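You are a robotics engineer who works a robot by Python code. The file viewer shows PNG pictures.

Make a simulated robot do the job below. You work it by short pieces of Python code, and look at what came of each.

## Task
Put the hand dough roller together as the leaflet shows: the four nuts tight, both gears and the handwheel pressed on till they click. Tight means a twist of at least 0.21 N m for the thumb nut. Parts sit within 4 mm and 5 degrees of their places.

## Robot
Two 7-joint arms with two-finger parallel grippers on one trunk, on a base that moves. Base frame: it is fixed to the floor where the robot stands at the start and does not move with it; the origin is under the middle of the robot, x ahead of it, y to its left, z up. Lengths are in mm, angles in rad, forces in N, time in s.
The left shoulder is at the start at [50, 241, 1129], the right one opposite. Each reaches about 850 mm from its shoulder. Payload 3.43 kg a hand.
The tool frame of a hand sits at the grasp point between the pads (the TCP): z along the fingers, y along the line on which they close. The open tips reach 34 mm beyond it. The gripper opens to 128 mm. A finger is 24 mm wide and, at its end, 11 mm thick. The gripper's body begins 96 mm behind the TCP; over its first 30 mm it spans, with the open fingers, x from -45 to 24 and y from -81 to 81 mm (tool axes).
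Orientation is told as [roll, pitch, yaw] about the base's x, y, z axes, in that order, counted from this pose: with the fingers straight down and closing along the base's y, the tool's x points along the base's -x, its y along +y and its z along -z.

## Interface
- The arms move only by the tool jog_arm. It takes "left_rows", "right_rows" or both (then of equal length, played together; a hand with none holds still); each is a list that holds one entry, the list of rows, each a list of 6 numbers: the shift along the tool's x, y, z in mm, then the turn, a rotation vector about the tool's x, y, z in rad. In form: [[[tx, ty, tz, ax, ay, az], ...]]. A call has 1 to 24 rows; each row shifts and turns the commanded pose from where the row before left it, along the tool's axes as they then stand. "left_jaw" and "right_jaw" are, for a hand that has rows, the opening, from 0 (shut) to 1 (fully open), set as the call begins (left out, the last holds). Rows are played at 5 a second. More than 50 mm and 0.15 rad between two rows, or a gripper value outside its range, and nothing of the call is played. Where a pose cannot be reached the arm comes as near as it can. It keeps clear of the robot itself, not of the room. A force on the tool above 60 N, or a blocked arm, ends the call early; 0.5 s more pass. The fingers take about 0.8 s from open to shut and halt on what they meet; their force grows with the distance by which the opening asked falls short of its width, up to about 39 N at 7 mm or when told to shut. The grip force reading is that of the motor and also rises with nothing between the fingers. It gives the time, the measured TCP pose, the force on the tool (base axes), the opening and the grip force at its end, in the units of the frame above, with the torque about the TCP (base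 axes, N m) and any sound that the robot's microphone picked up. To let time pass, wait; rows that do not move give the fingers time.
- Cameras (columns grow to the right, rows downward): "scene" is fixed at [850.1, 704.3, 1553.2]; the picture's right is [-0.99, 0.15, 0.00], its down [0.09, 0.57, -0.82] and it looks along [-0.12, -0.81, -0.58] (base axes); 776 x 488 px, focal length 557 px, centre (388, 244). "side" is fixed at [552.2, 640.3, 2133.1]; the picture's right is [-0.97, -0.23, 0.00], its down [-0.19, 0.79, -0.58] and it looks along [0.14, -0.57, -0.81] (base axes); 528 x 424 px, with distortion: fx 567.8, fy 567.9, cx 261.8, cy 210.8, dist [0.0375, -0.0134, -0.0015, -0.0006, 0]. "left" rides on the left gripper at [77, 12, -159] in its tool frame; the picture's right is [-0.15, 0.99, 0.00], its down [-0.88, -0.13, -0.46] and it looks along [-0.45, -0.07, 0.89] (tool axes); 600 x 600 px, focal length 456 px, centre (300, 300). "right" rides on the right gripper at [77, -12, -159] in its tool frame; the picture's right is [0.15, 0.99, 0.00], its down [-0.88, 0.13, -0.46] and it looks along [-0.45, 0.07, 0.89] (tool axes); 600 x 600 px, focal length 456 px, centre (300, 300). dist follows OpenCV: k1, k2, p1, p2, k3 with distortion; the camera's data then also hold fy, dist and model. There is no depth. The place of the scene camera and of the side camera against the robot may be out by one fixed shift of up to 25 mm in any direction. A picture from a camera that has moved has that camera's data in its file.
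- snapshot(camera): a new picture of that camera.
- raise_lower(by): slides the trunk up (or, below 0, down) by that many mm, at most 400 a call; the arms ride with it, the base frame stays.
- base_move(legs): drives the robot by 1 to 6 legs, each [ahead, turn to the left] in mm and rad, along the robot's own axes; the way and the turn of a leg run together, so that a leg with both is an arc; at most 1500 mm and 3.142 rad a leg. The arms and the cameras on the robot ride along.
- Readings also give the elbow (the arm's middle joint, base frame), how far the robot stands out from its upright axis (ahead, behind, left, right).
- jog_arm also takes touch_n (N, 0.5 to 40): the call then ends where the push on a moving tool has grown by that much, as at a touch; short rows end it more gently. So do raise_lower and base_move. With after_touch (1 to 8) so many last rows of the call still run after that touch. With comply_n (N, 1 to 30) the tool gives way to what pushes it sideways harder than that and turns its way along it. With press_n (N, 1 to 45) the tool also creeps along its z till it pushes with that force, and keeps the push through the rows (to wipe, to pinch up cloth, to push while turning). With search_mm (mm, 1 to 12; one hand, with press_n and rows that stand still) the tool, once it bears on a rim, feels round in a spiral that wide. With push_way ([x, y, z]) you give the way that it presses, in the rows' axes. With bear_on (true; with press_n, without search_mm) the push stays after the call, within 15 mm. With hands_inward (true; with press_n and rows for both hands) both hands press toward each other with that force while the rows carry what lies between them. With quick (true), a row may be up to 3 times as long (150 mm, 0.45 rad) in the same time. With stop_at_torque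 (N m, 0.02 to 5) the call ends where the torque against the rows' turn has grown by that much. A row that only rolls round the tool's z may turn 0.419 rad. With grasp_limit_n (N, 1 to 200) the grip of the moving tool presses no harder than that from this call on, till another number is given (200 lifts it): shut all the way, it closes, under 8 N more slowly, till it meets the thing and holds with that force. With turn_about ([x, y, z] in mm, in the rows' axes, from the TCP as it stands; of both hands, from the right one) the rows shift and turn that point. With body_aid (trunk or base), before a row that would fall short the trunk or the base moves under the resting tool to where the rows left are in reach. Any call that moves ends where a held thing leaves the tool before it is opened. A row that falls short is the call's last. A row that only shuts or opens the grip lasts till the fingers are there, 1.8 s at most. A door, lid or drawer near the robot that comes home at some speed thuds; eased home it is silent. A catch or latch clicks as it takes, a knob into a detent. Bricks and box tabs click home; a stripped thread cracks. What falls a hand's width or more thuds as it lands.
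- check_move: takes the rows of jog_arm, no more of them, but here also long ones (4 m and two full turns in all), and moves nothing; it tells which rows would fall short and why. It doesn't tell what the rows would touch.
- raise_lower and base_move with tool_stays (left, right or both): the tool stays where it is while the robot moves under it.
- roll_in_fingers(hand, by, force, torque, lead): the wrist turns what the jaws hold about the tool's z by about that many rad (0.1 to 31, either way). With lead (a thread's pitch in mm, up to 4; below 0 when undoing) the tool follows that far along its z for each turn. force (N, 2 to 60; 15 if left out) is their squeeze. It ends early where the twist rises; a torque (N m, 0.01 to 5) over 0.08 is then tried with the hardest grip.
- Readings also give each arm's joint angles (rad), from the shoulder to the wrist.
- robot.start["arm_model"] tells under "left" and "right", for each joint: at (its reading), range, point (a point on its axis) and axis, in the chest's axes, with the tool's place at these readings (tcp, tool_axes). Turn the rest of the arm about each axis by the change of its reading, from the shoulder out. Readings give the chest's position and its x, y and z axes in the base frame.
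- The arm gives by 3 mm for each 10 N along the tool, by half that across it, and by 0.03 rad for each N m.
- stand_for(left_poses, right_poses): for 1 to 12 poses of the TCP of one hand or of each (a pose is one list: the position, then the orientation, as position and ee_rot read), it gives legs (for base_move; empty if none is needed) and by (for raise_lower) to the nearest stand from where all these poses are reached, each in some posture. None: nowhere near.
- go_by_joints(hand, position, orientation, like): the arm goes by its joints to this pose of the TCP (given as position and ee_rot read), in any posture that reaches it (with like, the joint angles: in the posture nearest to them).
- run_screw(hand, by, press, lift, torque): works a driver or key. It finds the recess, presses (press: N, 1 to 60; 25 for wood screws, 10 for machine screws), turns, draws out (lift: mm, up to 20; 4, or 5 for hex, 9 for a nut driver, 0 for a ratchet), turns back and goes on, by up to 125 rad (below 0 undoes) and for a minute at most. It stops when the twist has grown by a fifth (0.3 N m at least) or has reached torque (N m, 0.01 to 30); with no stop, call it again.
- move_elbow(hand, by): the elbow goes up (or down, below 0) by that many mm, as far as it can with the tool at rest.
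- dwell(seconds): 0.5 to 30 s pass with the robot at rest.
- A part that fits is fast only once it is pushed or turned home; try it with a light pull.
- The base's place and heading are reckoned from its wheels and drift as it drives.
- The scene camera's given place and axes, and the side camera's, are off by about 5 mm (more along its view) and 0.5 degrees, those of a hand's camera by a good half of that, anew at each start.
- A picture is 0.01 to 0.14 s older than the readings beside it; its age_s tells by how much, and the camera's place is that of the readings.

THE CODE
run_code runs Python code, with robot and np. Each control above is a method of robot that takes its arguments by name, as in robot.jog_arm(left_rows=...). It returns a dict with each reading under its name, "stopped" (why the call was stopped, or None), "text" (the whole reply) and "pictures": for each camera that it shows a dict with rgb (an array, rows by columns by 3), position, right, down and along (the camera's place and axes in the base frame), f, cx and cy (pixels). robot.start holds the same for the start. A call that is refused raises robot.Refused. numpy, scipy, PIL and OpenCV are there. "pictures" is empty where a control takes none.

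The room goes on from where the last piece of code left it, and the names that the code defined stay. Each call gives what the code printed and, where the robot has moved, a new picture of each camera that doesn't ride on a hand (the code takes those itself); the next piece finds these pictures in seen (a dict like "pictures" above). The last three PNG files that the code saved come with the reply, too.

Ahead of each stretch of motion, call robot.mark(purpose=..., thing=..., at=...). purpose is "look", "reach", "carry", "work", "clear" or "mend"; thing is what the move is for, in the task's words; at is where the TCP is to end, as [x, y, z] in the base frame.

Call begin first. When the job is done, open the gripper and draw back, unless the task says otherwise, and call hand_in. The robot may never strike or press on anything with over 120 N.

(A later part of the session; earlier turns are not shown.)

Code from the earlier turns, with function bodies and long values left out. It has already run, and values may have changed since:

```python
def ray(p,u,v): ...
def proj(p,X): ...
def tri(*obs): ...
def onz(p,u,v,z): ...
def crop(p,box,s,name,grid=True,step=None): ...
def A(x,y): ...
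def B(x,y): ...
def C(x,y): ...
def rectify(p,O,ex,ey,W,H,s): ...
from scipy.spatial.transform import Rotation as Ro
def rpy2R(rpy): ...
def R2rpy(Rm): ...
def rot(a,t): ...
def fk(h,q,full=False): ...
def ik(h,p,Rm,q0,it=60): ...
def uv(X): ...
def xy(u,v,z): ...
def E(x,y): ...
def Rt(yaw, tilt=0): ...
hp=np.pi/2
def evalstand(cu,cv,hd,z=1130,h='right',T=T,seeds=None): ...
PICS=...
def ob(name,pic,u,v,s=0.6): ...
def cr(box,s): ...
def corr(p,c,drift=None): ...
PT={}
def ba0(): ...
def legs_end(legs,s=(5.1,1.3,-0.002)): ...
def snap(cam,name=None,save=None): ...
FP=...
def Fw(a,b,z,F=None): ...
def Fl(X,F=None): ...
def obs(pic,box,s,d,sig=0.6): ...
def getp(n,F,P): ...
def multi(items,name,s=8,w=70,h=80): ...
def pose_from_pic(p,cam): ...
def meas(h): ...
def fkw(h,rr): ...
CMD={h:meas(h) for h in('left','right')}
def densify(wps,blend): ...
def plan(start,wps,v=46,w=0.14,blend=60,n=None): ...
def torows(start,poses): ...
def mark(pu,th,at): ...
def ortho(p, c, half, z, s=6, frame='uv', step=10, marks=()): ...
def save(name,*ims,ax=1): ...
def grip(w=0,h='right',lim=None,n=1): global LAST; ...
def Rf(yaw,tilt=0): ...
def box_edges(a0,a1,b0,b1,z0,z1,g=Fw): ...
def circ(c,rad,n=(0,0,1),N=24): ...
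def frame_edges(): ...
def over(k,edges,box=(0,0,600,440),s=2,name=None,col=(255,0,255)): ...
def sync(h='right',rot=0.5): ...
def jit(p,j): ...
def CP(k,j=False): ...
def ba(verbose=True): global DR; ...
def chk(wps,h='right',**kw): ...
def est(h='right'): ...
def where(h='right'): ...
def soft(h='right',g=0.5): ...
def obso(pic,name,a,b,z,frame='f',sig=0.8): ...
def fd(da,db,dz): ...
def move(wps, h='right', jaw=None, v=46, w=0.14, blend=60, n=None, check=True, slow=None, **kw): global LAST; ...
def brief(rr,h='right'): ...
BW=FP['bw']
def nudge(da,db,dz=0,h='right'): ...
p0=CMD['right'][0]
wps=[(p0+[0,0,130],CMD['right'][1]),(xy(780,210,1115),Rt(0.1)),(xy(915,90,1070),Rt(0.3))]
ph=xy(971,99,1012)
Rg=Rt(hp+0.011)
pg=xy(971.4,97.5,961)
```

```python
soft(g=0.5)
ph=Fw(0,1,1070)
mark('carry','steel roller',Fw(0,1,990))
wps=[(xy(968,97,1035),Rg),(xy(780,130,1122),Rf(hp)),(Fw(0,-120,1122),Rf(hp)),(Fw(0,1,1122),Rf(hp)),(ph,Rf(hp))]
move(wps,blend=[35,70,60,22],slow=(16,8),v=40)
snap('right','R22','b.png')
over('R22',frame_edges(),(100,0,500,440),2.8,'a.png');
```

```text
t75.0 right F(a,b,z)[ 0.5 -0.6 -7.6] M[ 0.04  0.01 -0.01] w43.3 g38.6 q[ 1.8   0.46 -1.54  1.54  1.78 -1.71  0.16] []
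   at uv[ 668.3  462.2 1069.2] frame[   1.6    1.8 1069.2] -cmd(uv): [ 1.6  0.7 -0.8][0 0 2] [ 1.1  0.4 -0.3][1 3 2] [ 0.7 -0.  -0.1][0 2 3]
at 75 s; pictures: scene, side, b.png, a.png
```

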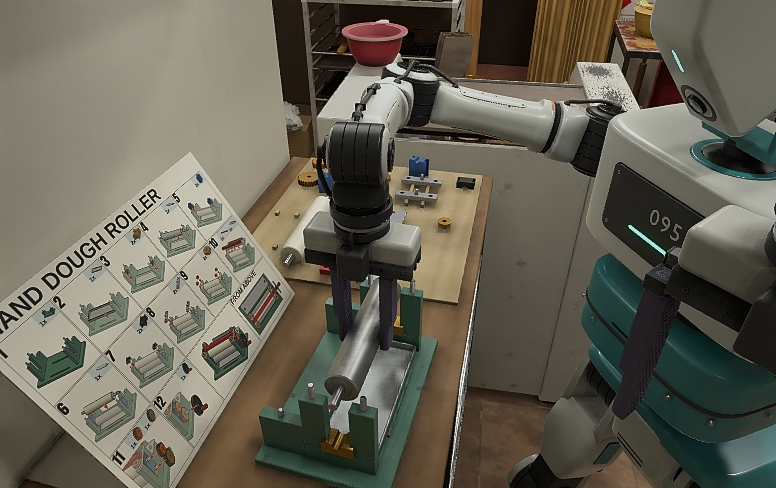

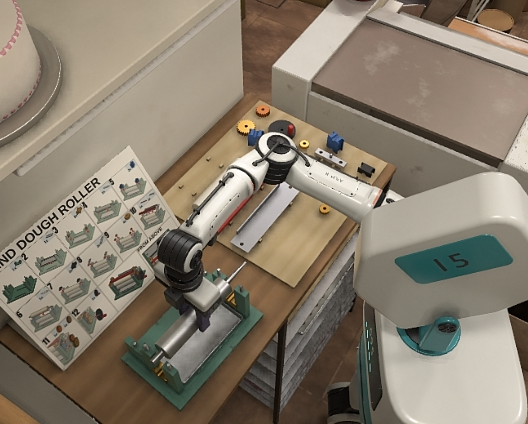

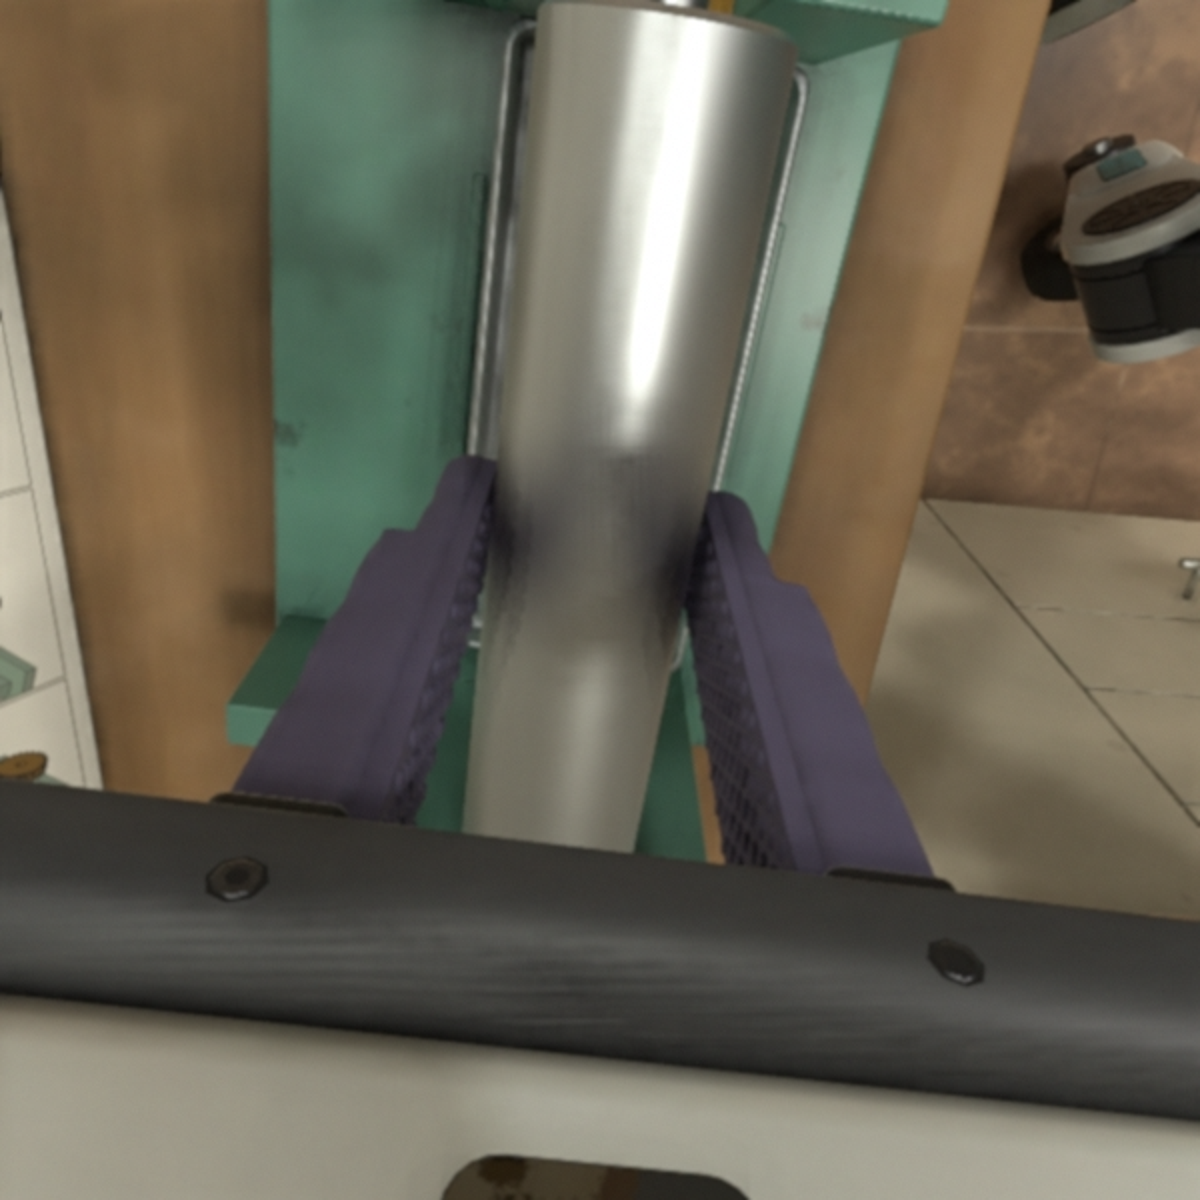

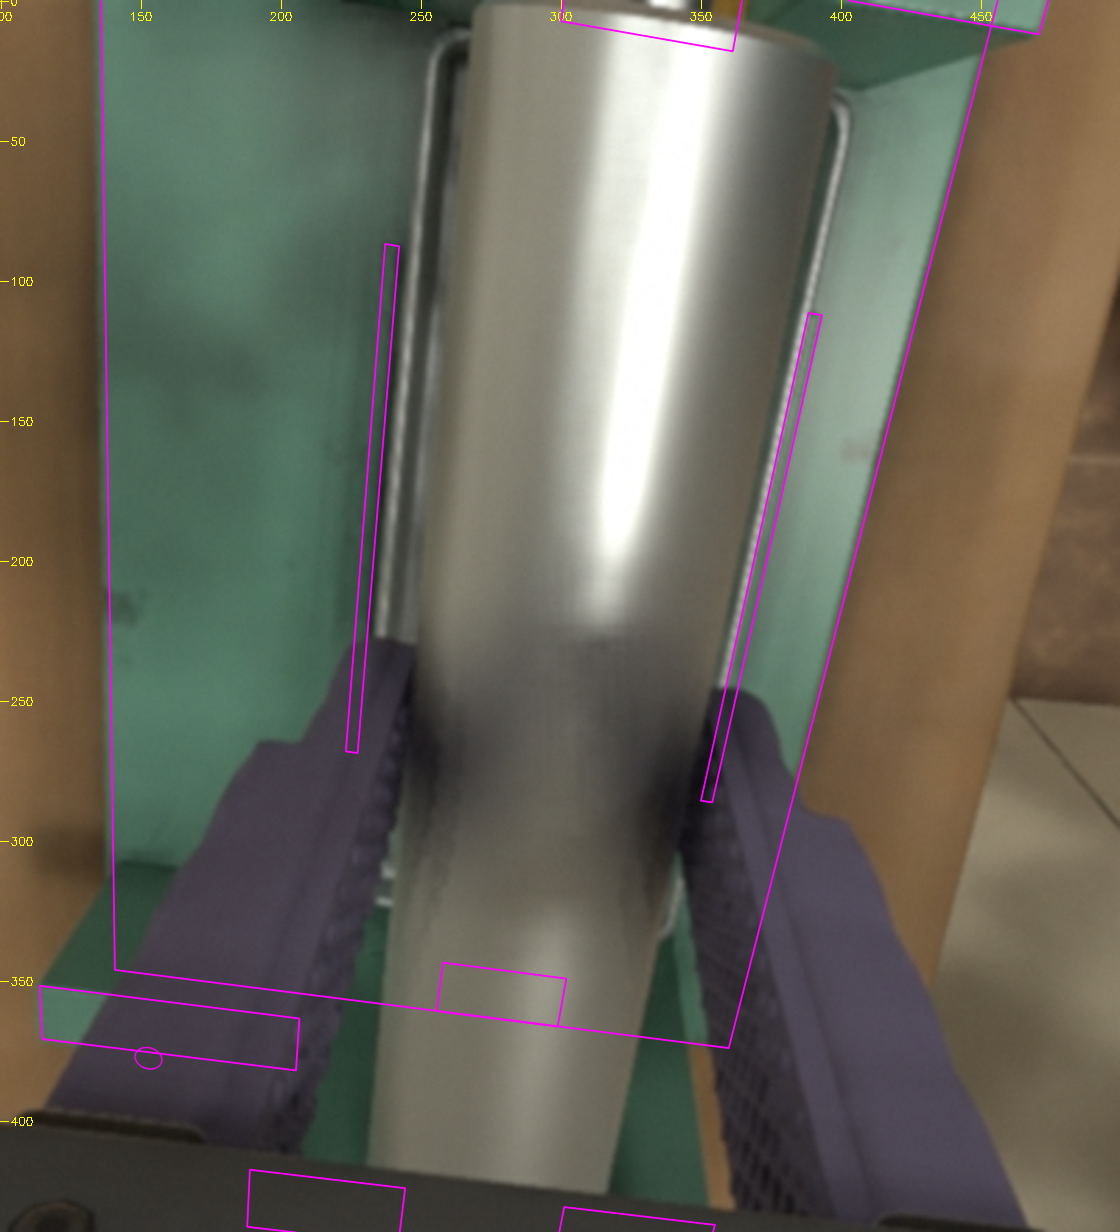

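```python
save('a.png',ortho('R22',(0,-10),(55,110),1069.2-21,6,'f'),ortho('R22',(-20,-10),(35,110),FP['zp'],6,'f'),ax=0)
```

```text
at 75 s; pictures: a.png
```

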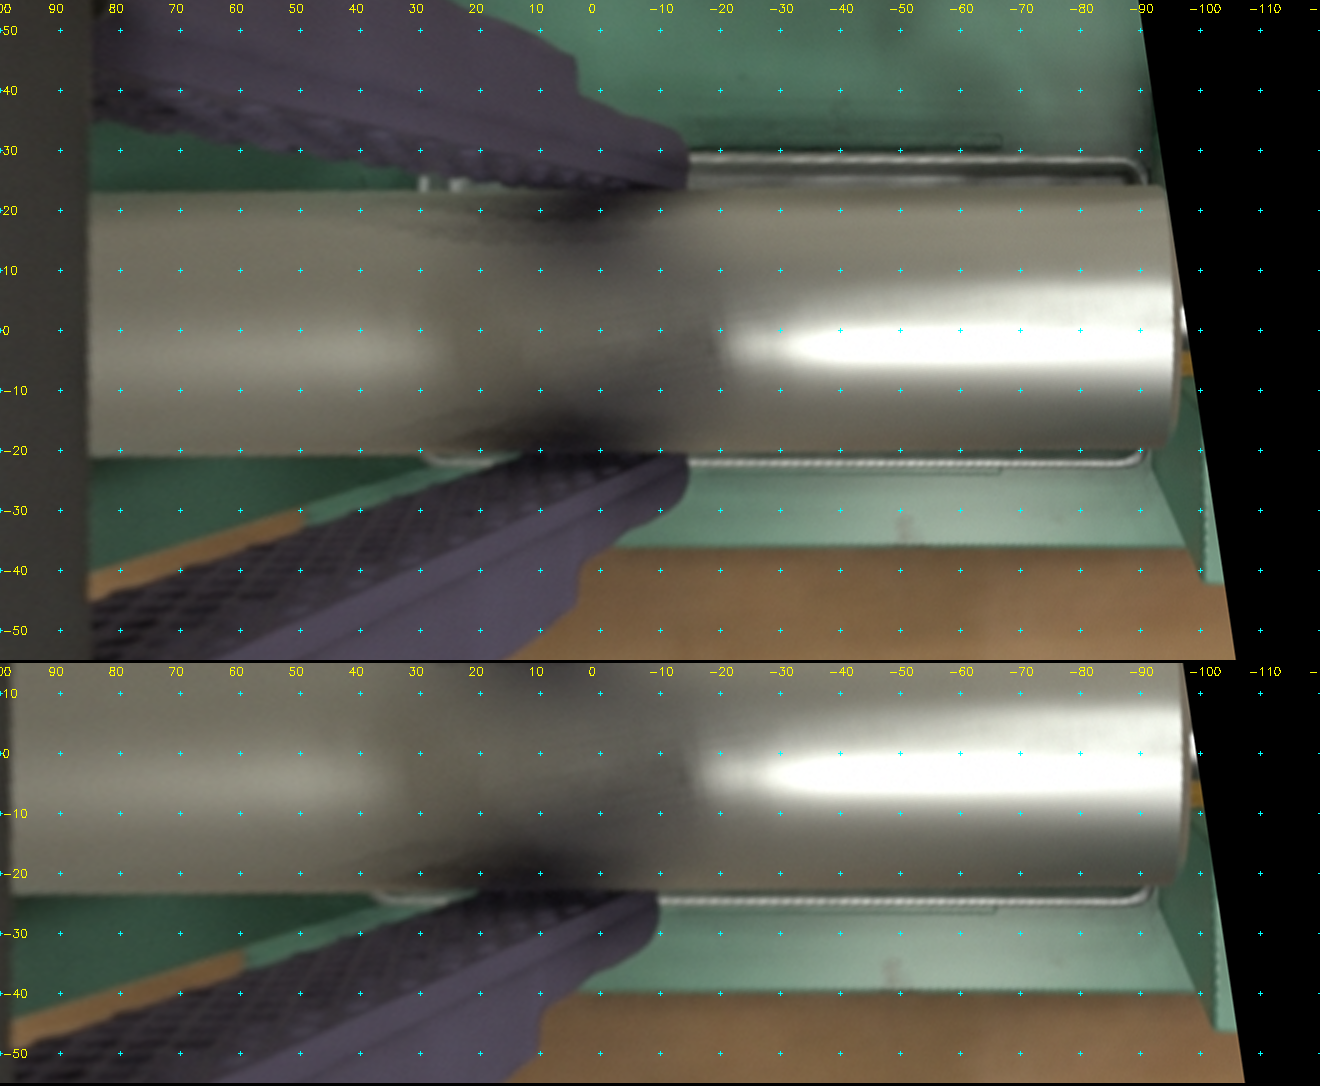

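```python
def rz(t,Rm): return Ro.from_euler('z',t).as_matrix()@Rm
Rc=rz(-0.005,CMD['right'][1]);p0=CMD['right'][0]+fd(-1.1,-0.2,0)
move([(p0+[0,0,-20],Rc),(p0+[0,0,-66],Rc)],v=18,blend=10)
move([(p0+[0,0,-88],Rc)],v=4,touch_n=9)
snap('right','R23','b.png');S=snap('scene','S4');crop(S,(250,260,450,488),5,'a.png')
```

```text
t76.7 right F(a,b,z)[-0.  -0.4 -9.2] M[ 0.   -0.03 -0.02] w43.3 g38.3 q[ 1.7   0.48 -1.6   1.61  1.69 -1.6   0.2 ] []
   at uv[ 667.1  463.  1003.6] frame[   0.4    2.5 1003.6] -cmd(uv): [ 1.5  1.7 -0.4][-1  0 -2] [-0.4  0.5  0. ][ 0  1 -1] [ 0.6 -0.2  1.1][ 0  1 -2]
t78.5 right F(a,b,z)[-0.1  0.2 -8.2] M[0.03 0.01 0.  ] w43.3 g39.4 q[ 1.68  0.49 -1.61  1.61  1.67 -1.58  0.19] ["stopped in row 7 (right hand): the force on the tool changed by as much as was asked; the commanded pose now lies on the row's line, as far along as the tool go"]
   at uv[667.  462.2 993.7] frame[  0.3   1.7 993.7] -cmd(uv): [1.4 0.8 0. ][0 1 1] [ 0.5 -1.3  0.5][ 0  1 -1] [1.5 0.3 0.5][ 2  3 -2]
at 78 s; pictures: scene, side, b.png, a.png
```

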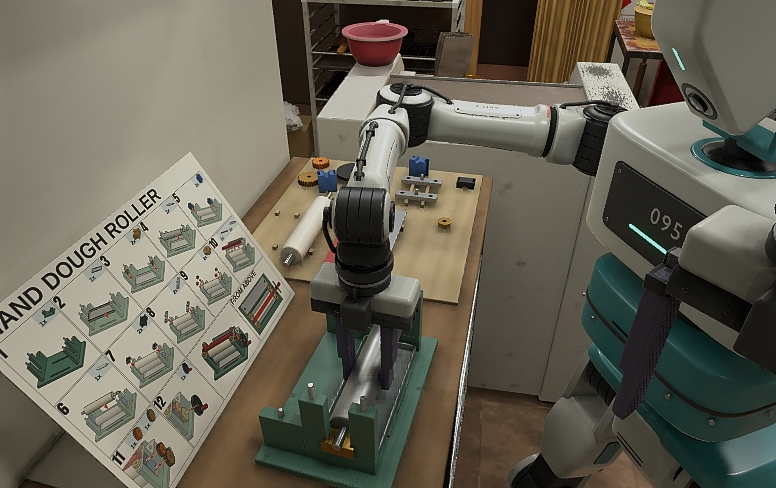

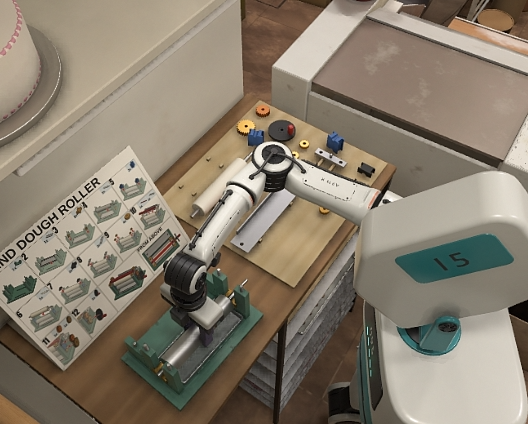

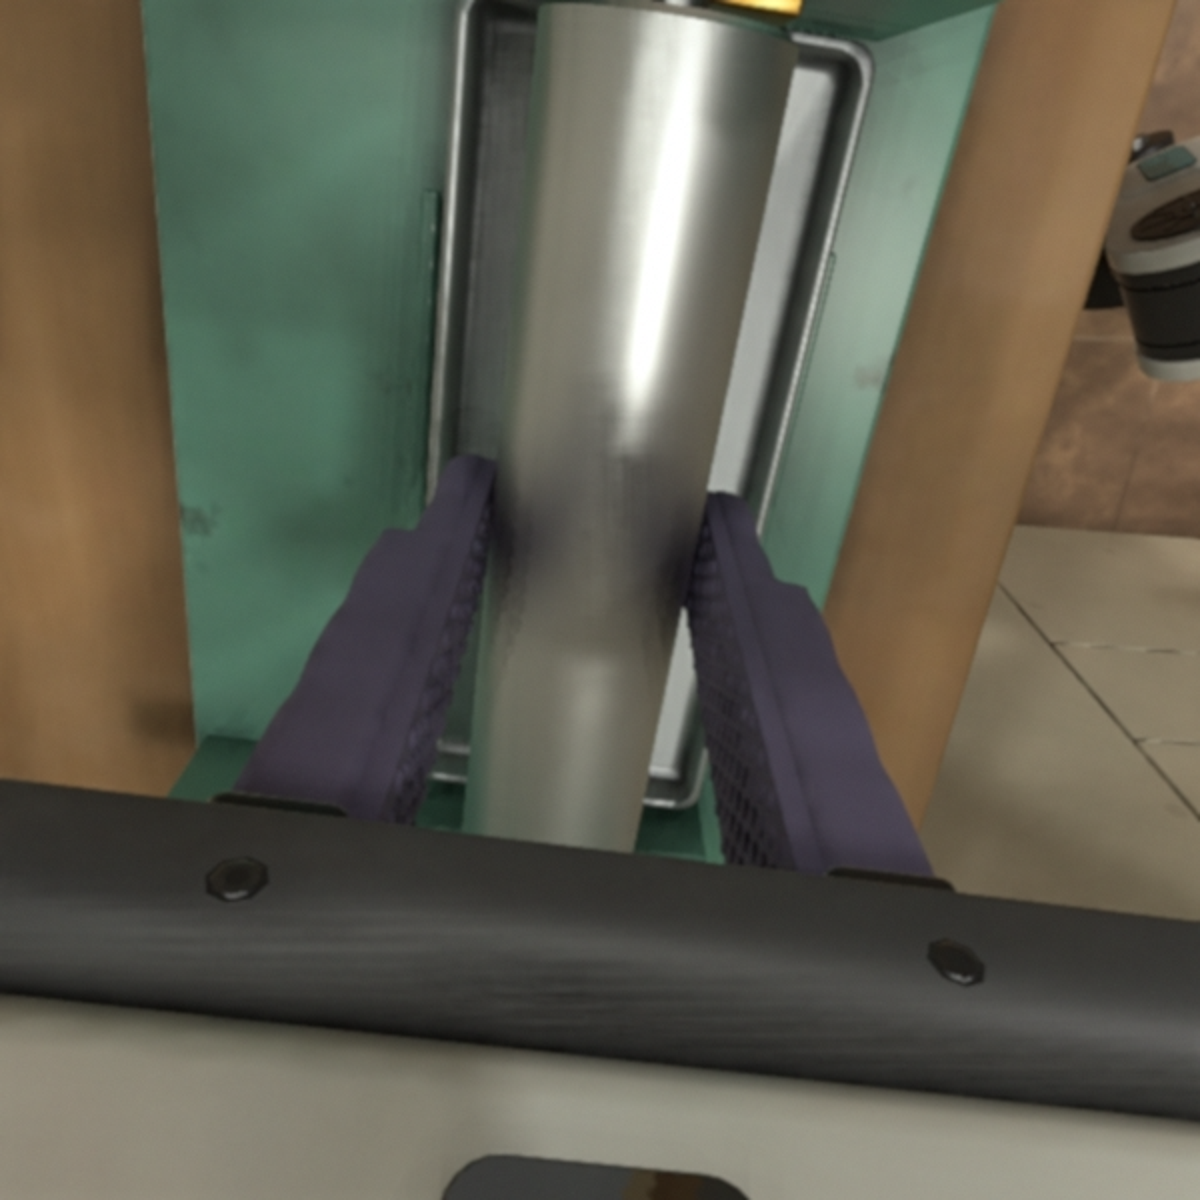

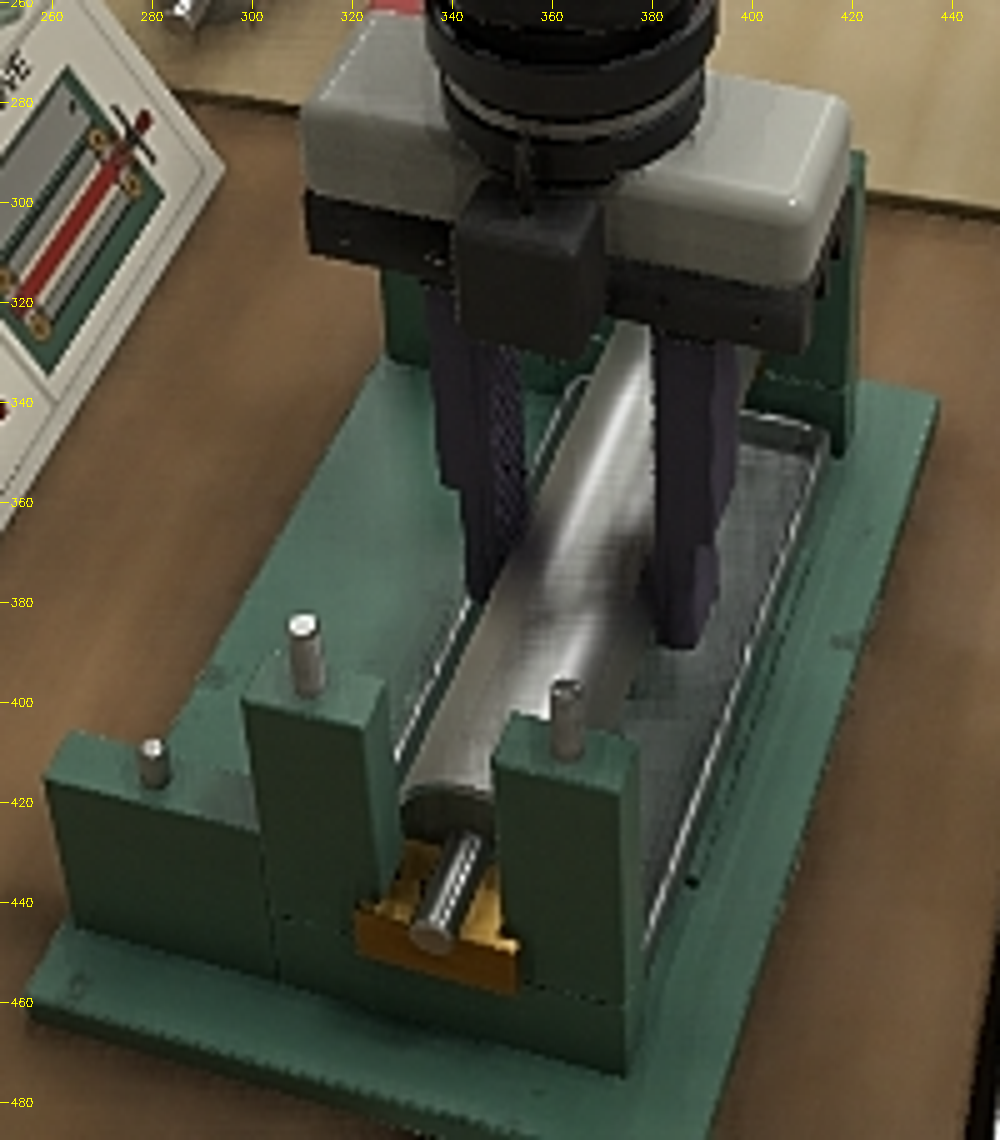

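```python
move([nudge(0,0,-3.2)],n=1)
mark('clear','steel roller',Fw(0,1,1110))
grip(58)
S=PICS['S4']
save('a.png',ortho('D0',(925,-100),(45,50),958,6),ortho('S0',(925,-100),(45,50),958,6))
save('b.png',ortho('D0',(730,-215),(45,50),958,6),ortho('S0',(730,-215),(45,50),958,6))
save('c.png',ortho('R19',(915,-80),(35,35),914,8),ortho('R8',(725,-215),(35,35),914,8))
```

```text
t79.0 right F(a,b,z)[ 1.9  0.2 -2.8] M[ 0.14 -0.11 -0.01] w43.3 g39.1 q[ 1.68  0.49 -1.61  1.61  1.67 -1.58  0.2 ] []
   at uv[667.3 461.8 993.2] frame[  0.6   1.4 993.2] -cmd(uv): [1.7 0.5 2.7][ 0 -4 -2] [0.6 0.7 2.8][-1  0  0] [0.5 0.1 3.9][0 0 0]
t80.5 right F(a,b,z)[ 0.6 -0.5  1.2] M[-0.02  0.02 -0.01] w57.5 g0.0 q[ 1.68  0.49 -1.61  1.61  1.67 -1.58  0.19] []
at 81 s; pictures: scene, side, a.png, b.png, c.png
```

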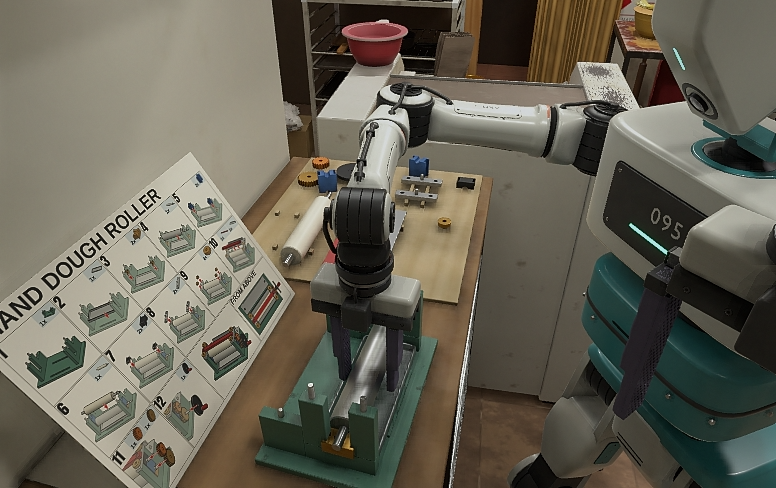

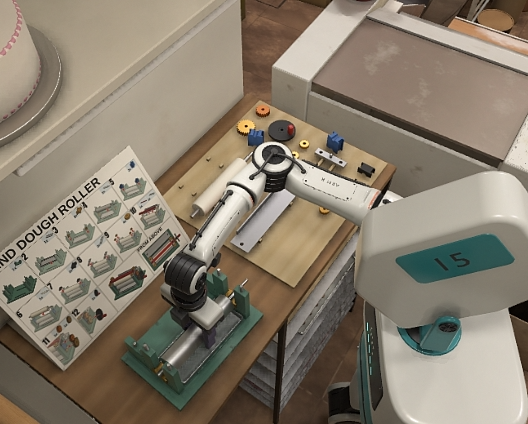

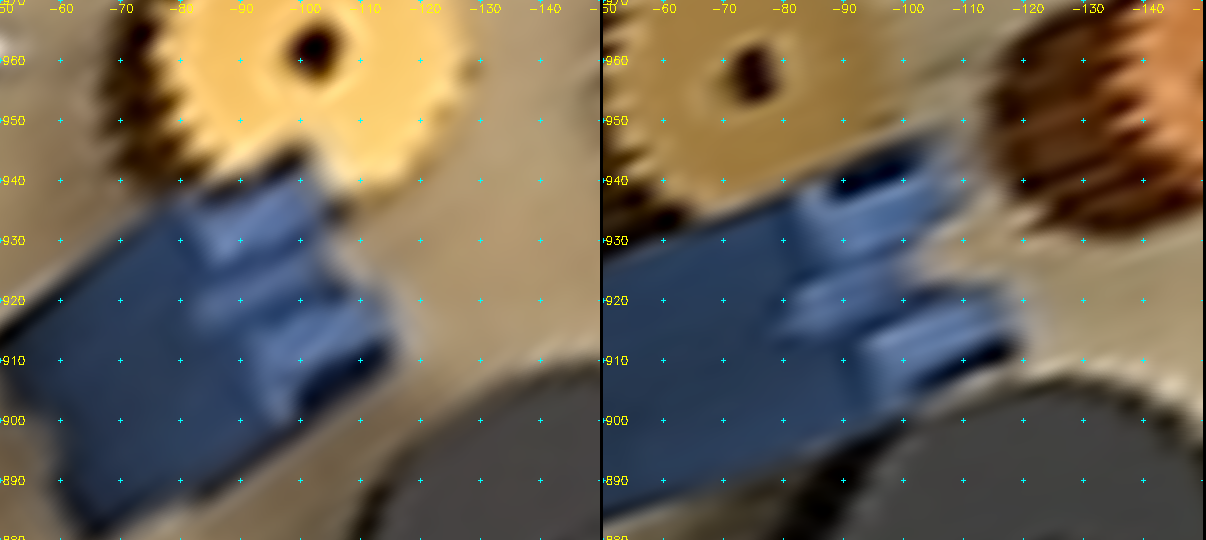

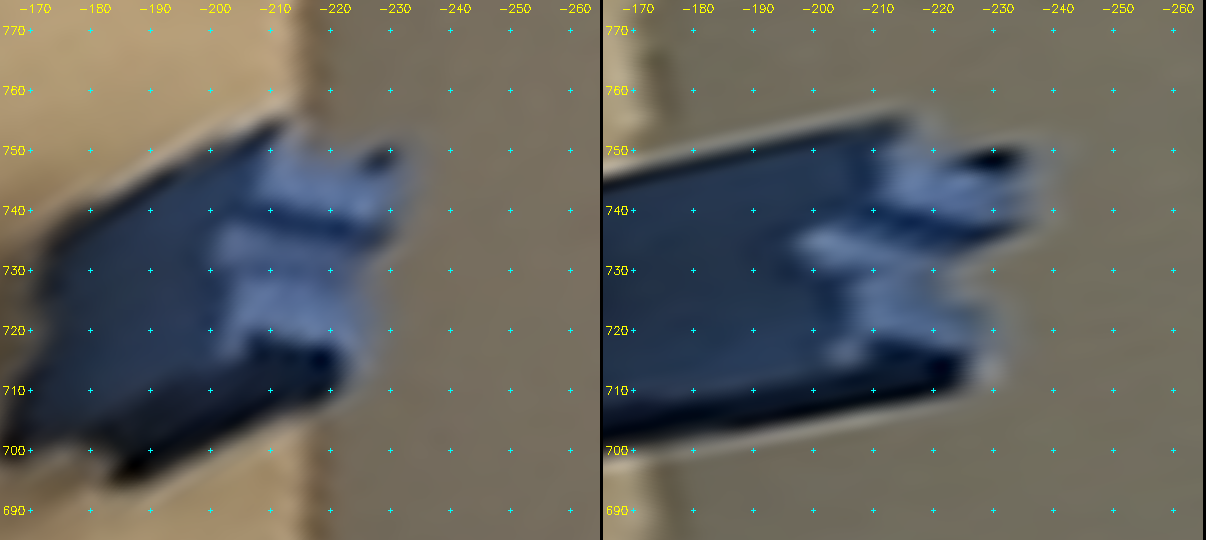

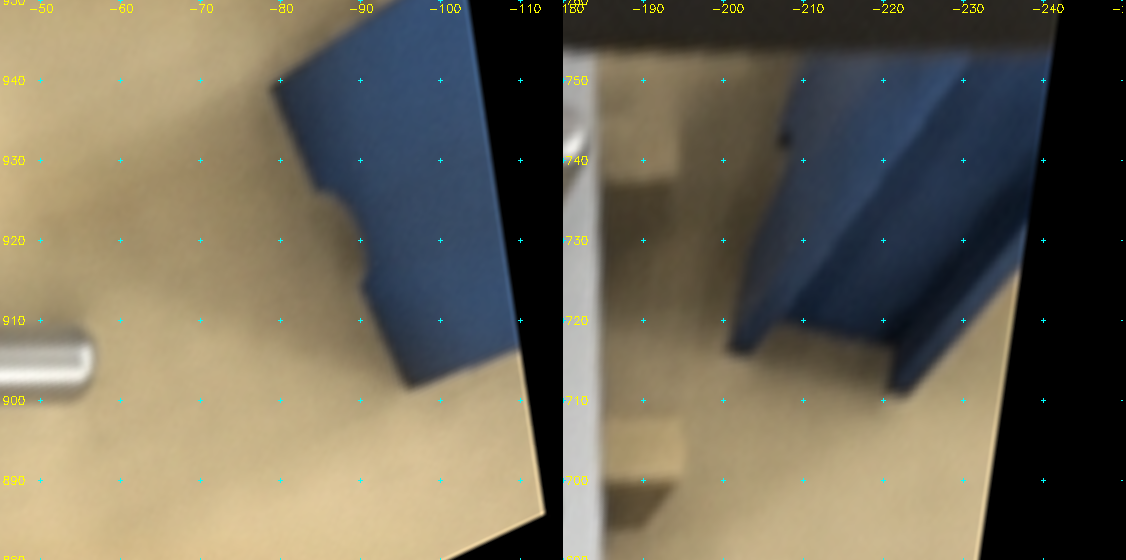

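```python
soft(g=0.6)
p0=CMD['right'][0]
Rg=Rt(0.426);ph=xy(925.2,-98.4,1015)
mark('reach','blue block 1',xy(925.2,-98.4,978))
wps=[(p0+[0,0,125],CMD['right'][1]),(xy(730,250,1115),Rt(1.1)),(ph+[0,0,45],Rg),(ph,Rg)]
move(wps,blend=[40,80,35])
snap('right','R24','b.png');save('a.png',ortho('R24',(925,-98),(50,60),960,10))
```

```text
t85.3 right F(a,b,z)[-0.3  0.6 -0.1] M[ 0.   -0.01  0.01] w57.5 g0.0 q[ 1.76  1.32 -1.58  0.75  1.48 -1.72 -0.41] []
   at uv[ 924.7  -97.5 1013. ] frame[ 284.6 -545.  1013. ] -cmd(uv): [-0.5  0.9 -2. ][-2 -5 -1] [-1.   0.3 -2. ][ 1 -5 -2] [-1.6  0.1 -1. ][ 1 -5 -1]
at 85 s; pictures: scene, side, b.png, a.png
```

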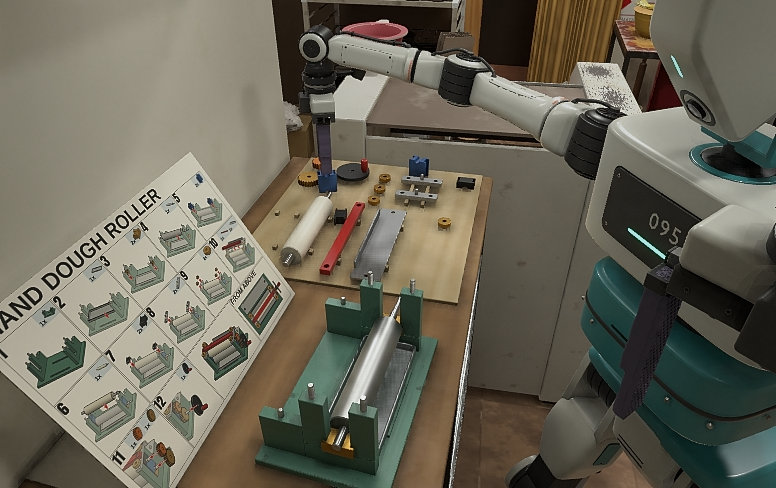

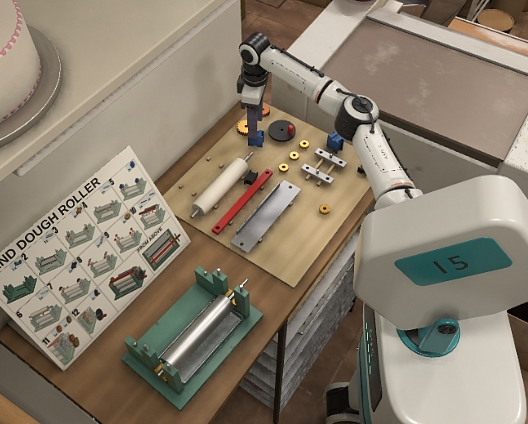

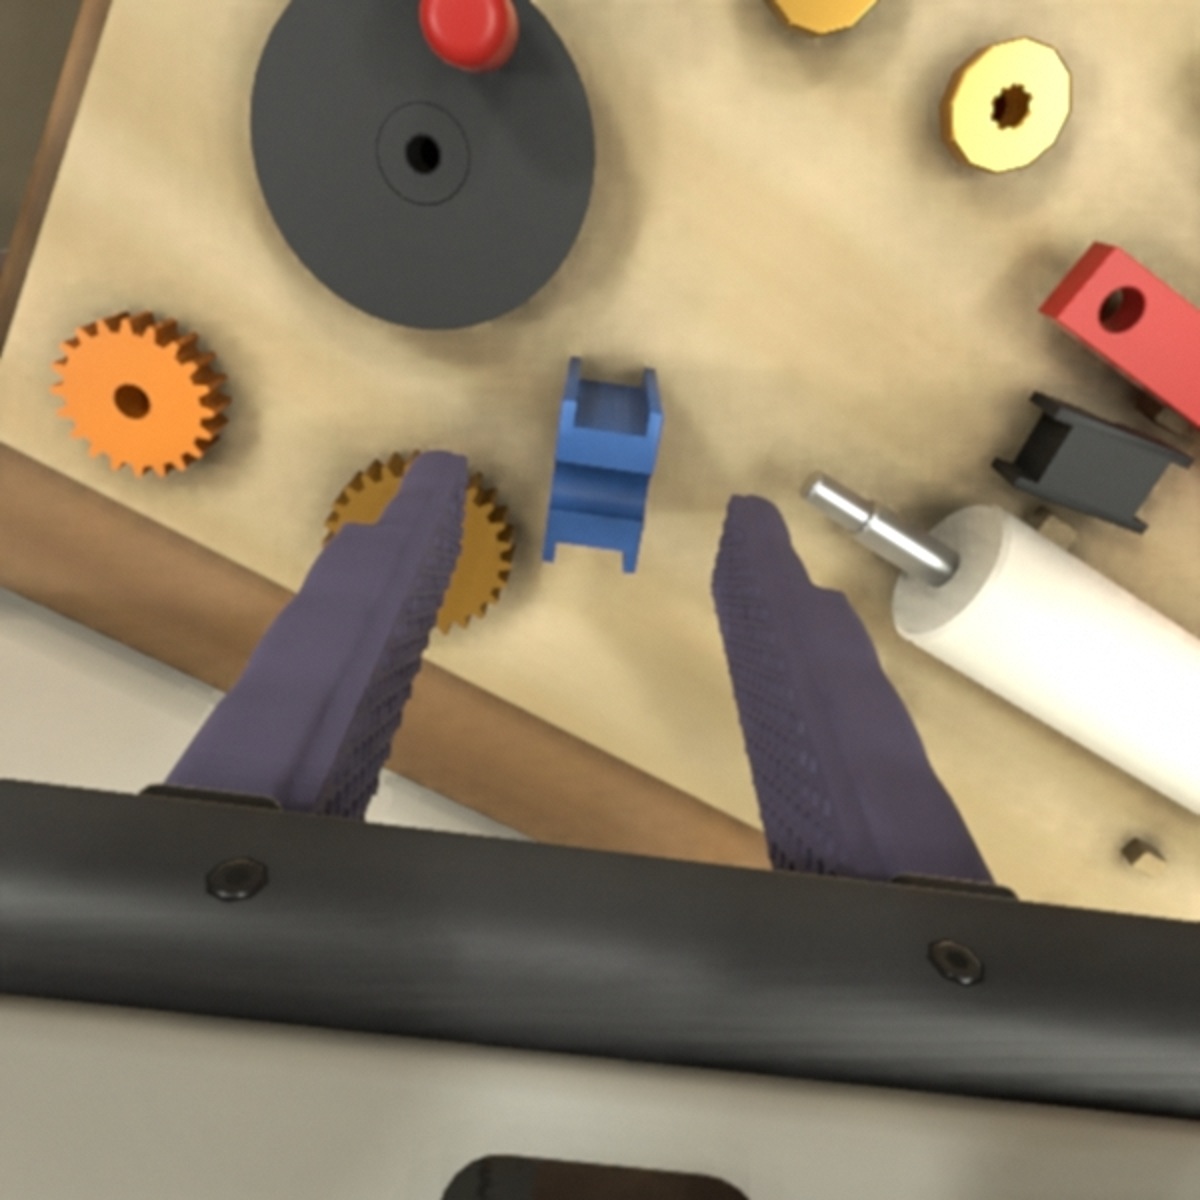

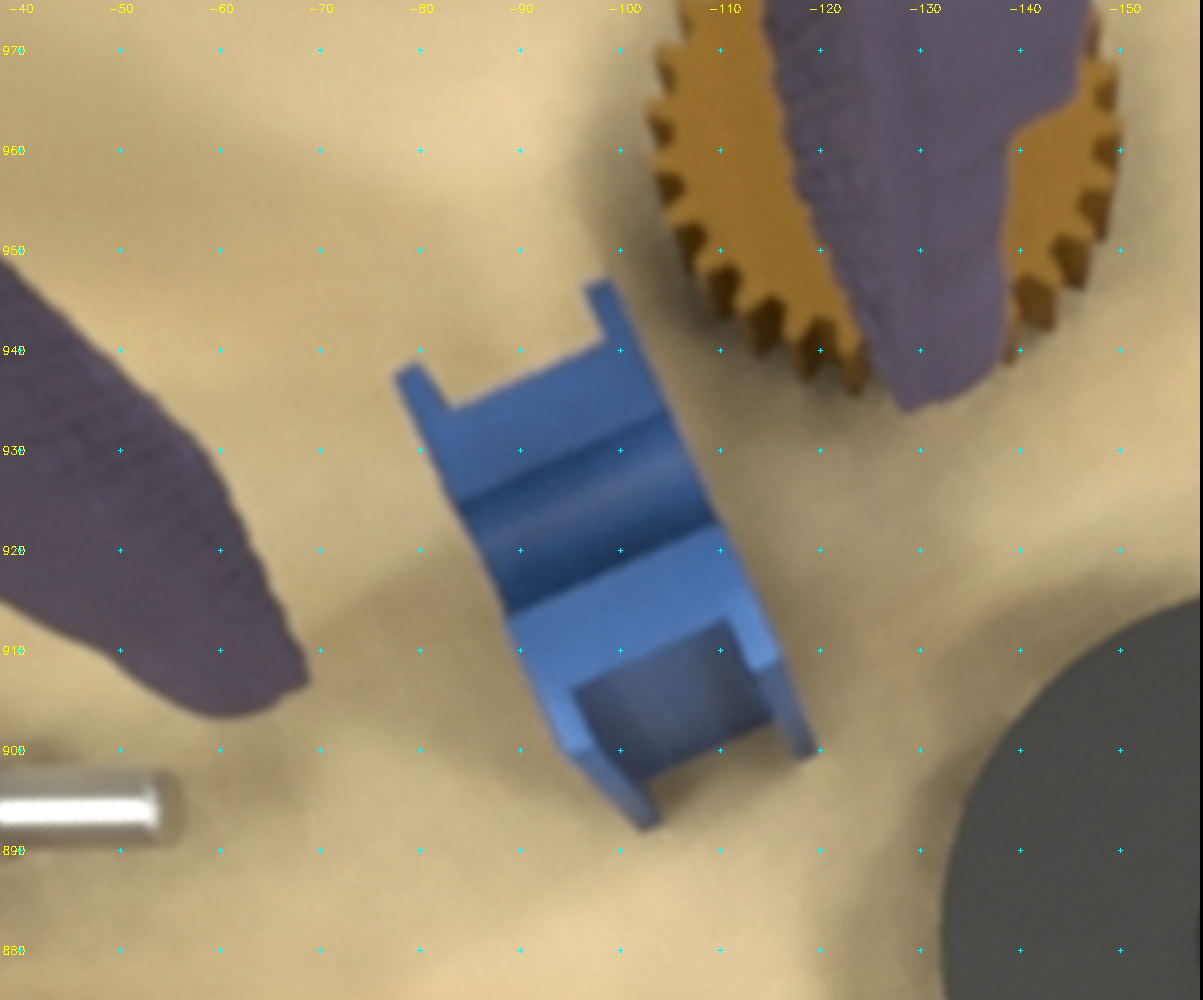

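```python
obs('R24',(0,0),2,{'gearO':(132,401),'wheel':(423,154),'nut3':(1011,106),'red1':(1122,309)},0.7)
soft(g=0.7)
Rg=Rt(0.417);pg=xy(923.4,-96.6,978)
move([(pg+[0,0,22],Rg),(pg,Rg)],v=11,blend=8,jaw=38)
grip(0);where();snap('right','R25')
soft(g=0.5)
ph=Fw(0,BW,1104)
mark('carry','blue block 1',Fw(0,BW,1036))
wps=[(pg+xy(-6,3,62),Rg),(xy(740,230,1140),Rt(0.1)),(Fw(0,BW-60,1140),Rf(0)),(Fw(0,BW,1140),Rf(0)),(ph,Rf(0))]
move(wps,blend=[40,80,40,14],slow=(14,7))
snap('right','R26')
save('a.png',ortho('R25',(925,-98),(40,40),960,10),ortho('R26',(-5,BW),(55,35),FP['zp'],10,'f'))
```

```text
t86.9 right F(a,b,z)[0.2 0.5 0. ] M[-0.01  0.03  0.  ] w38.6 g0.2 q[ 1.65  1.33 -1.58  0.76  1.53 -1.64 -0.4 ] []
   at uv[925.1 -97.3 976.2] frame[ 285.  -544.7  976.2] -cmd(uv): [ 1.7 -0.7 -1.8][ 0  4 -1] [ 1.9 -0.3 -1.5][ 2  5 -2] [ 0.9 -2.1 -0.3][ 0  5 -2]
t87.7 right F(a,b,z)[-0.5 -0.2  0.1] M[-0.01 -0.    0.02] w23.5 g38.5 q[ 1.66  1.33 -1.58  0.76  1.53 -1.64 -0.4 ] []
   at uv[924.7 -98.1 977.5] frame[ 284.6 -545.5  977.5] -cmd(uv): [ 1.3 -1.5 -0.5][-1  6 -1] [ 0.5 -1.2 -0.5][ 2  5 -2] [ 1.1 -0.9  1.1][1 6 0]
t92.5 right F(a,b,z)[-0.5 -0.4 -0.5] M[-0.    0.03  0.  ] w23.5 g38.9 q[ 1.88  0.06 -1.6   0.94  1.83 -1.74  1.54] []
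   at uv[ 672.1  569.5 1105.4] frame[   0.2  109.2 1105.4] -cmd(uv): [ 0.2 -0.8  1.4][-2 -2  0] [ 1.1 -1.4  0.1][-1  0 -2] [ 0.5 -0.4  0.4][ 0 -2  0]
at 92 s; pictures: scene, side, a.png
```

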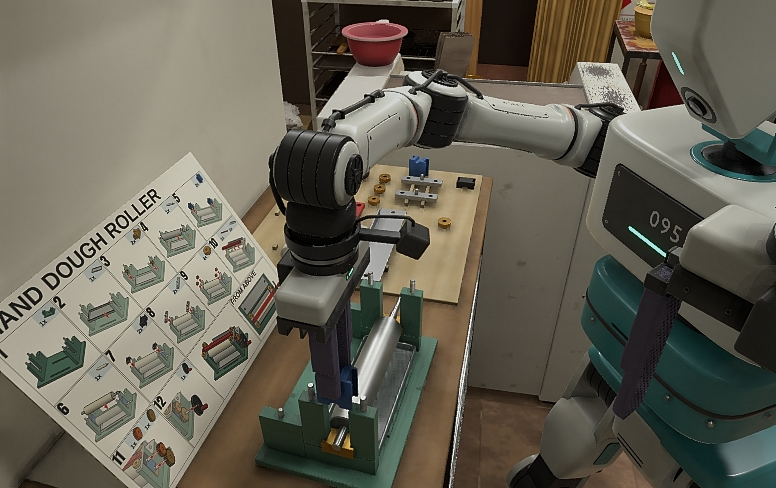

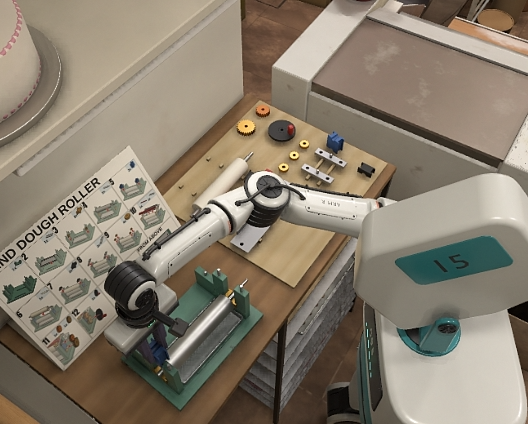

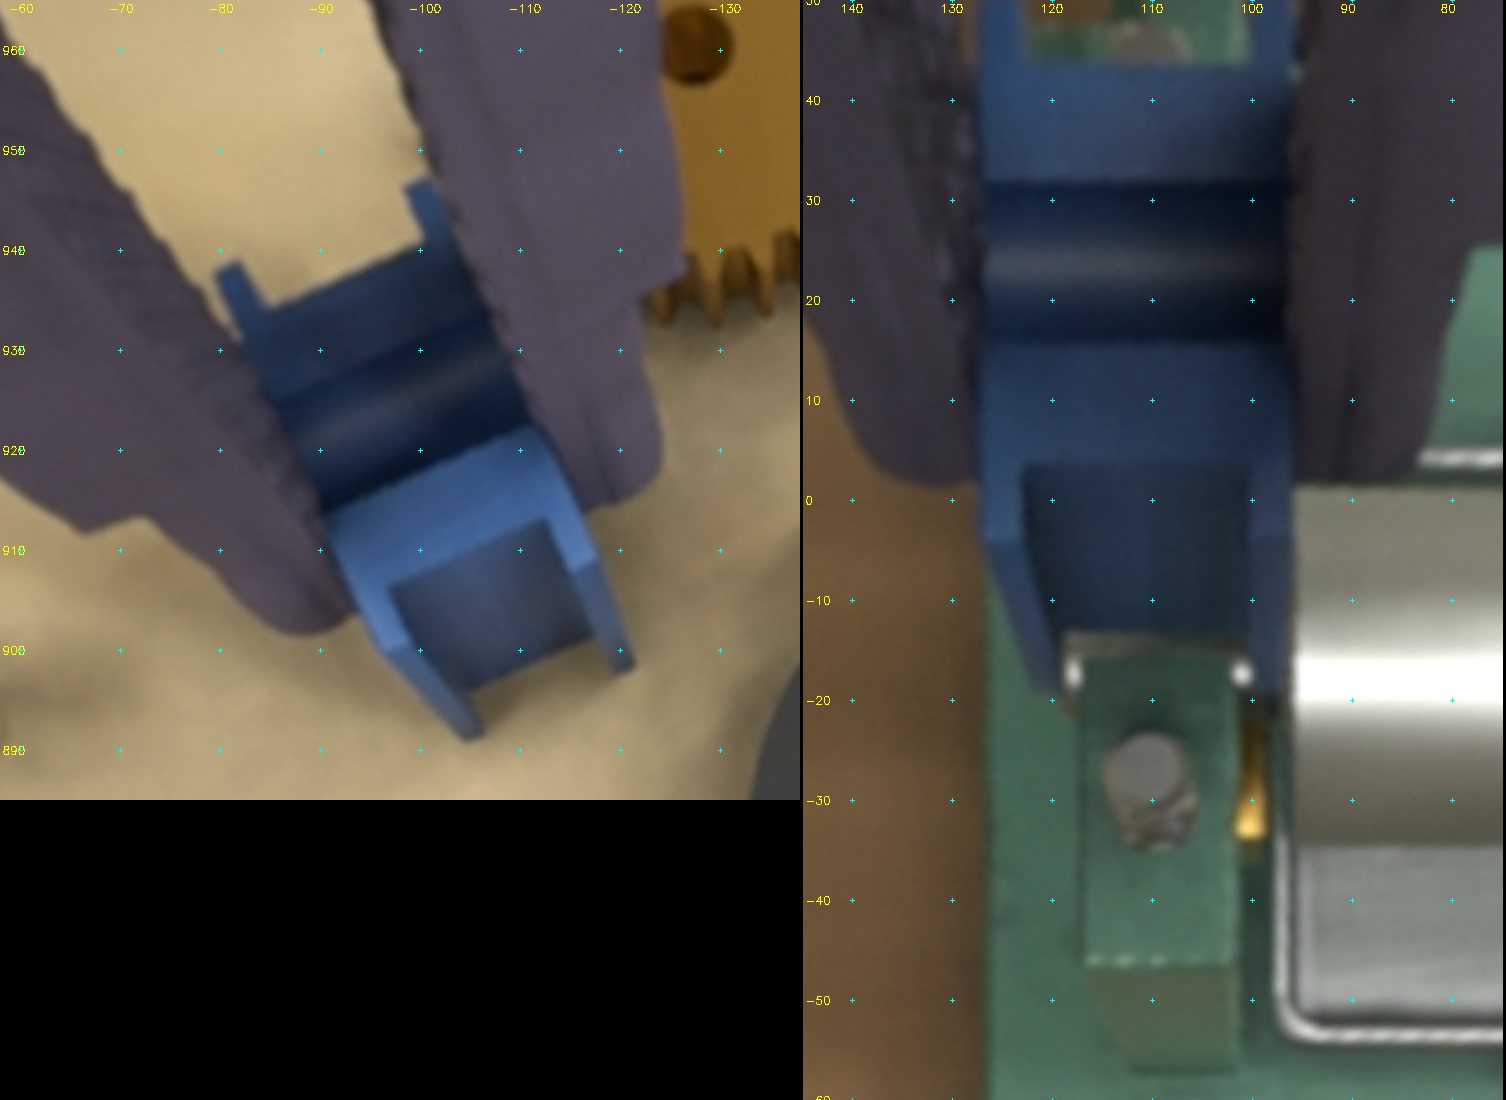

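```python
move([nudge(0.4,0,-3),nudge(0.4,0,-76)],v=9,blend=1.5,touch_n=7)
snap('right','R27');S=snap('scene','S5');crop(S,(250,300,450,488),5,'a.png')
```

```text
t96.4 right F(a,b,z)[1.  0.1 0.7] M[-0.01  0.02 -0.05] w23.5 g39.3 q[ 1.78  0.1  -1.66  1.05  1.78 -1.62  1.58] ["stopped in row 11 (right hand): the force on the tool changed by as much as was asked; the commanded pose now lies on the row's line, as far along as the tool g"]
   at uv[ 674.   570.  1030.6] frame[   2.1  109.7 1030.6] -cmd(uv): [ 1.7 -0.3  0. ][-1 -1  1] [-0.6 -0.8  1.3][-1 -2  1] [-0.6 -1.1  0.4][-2 -1  2]
at 96 s; pictures: scene, side, a.png
```

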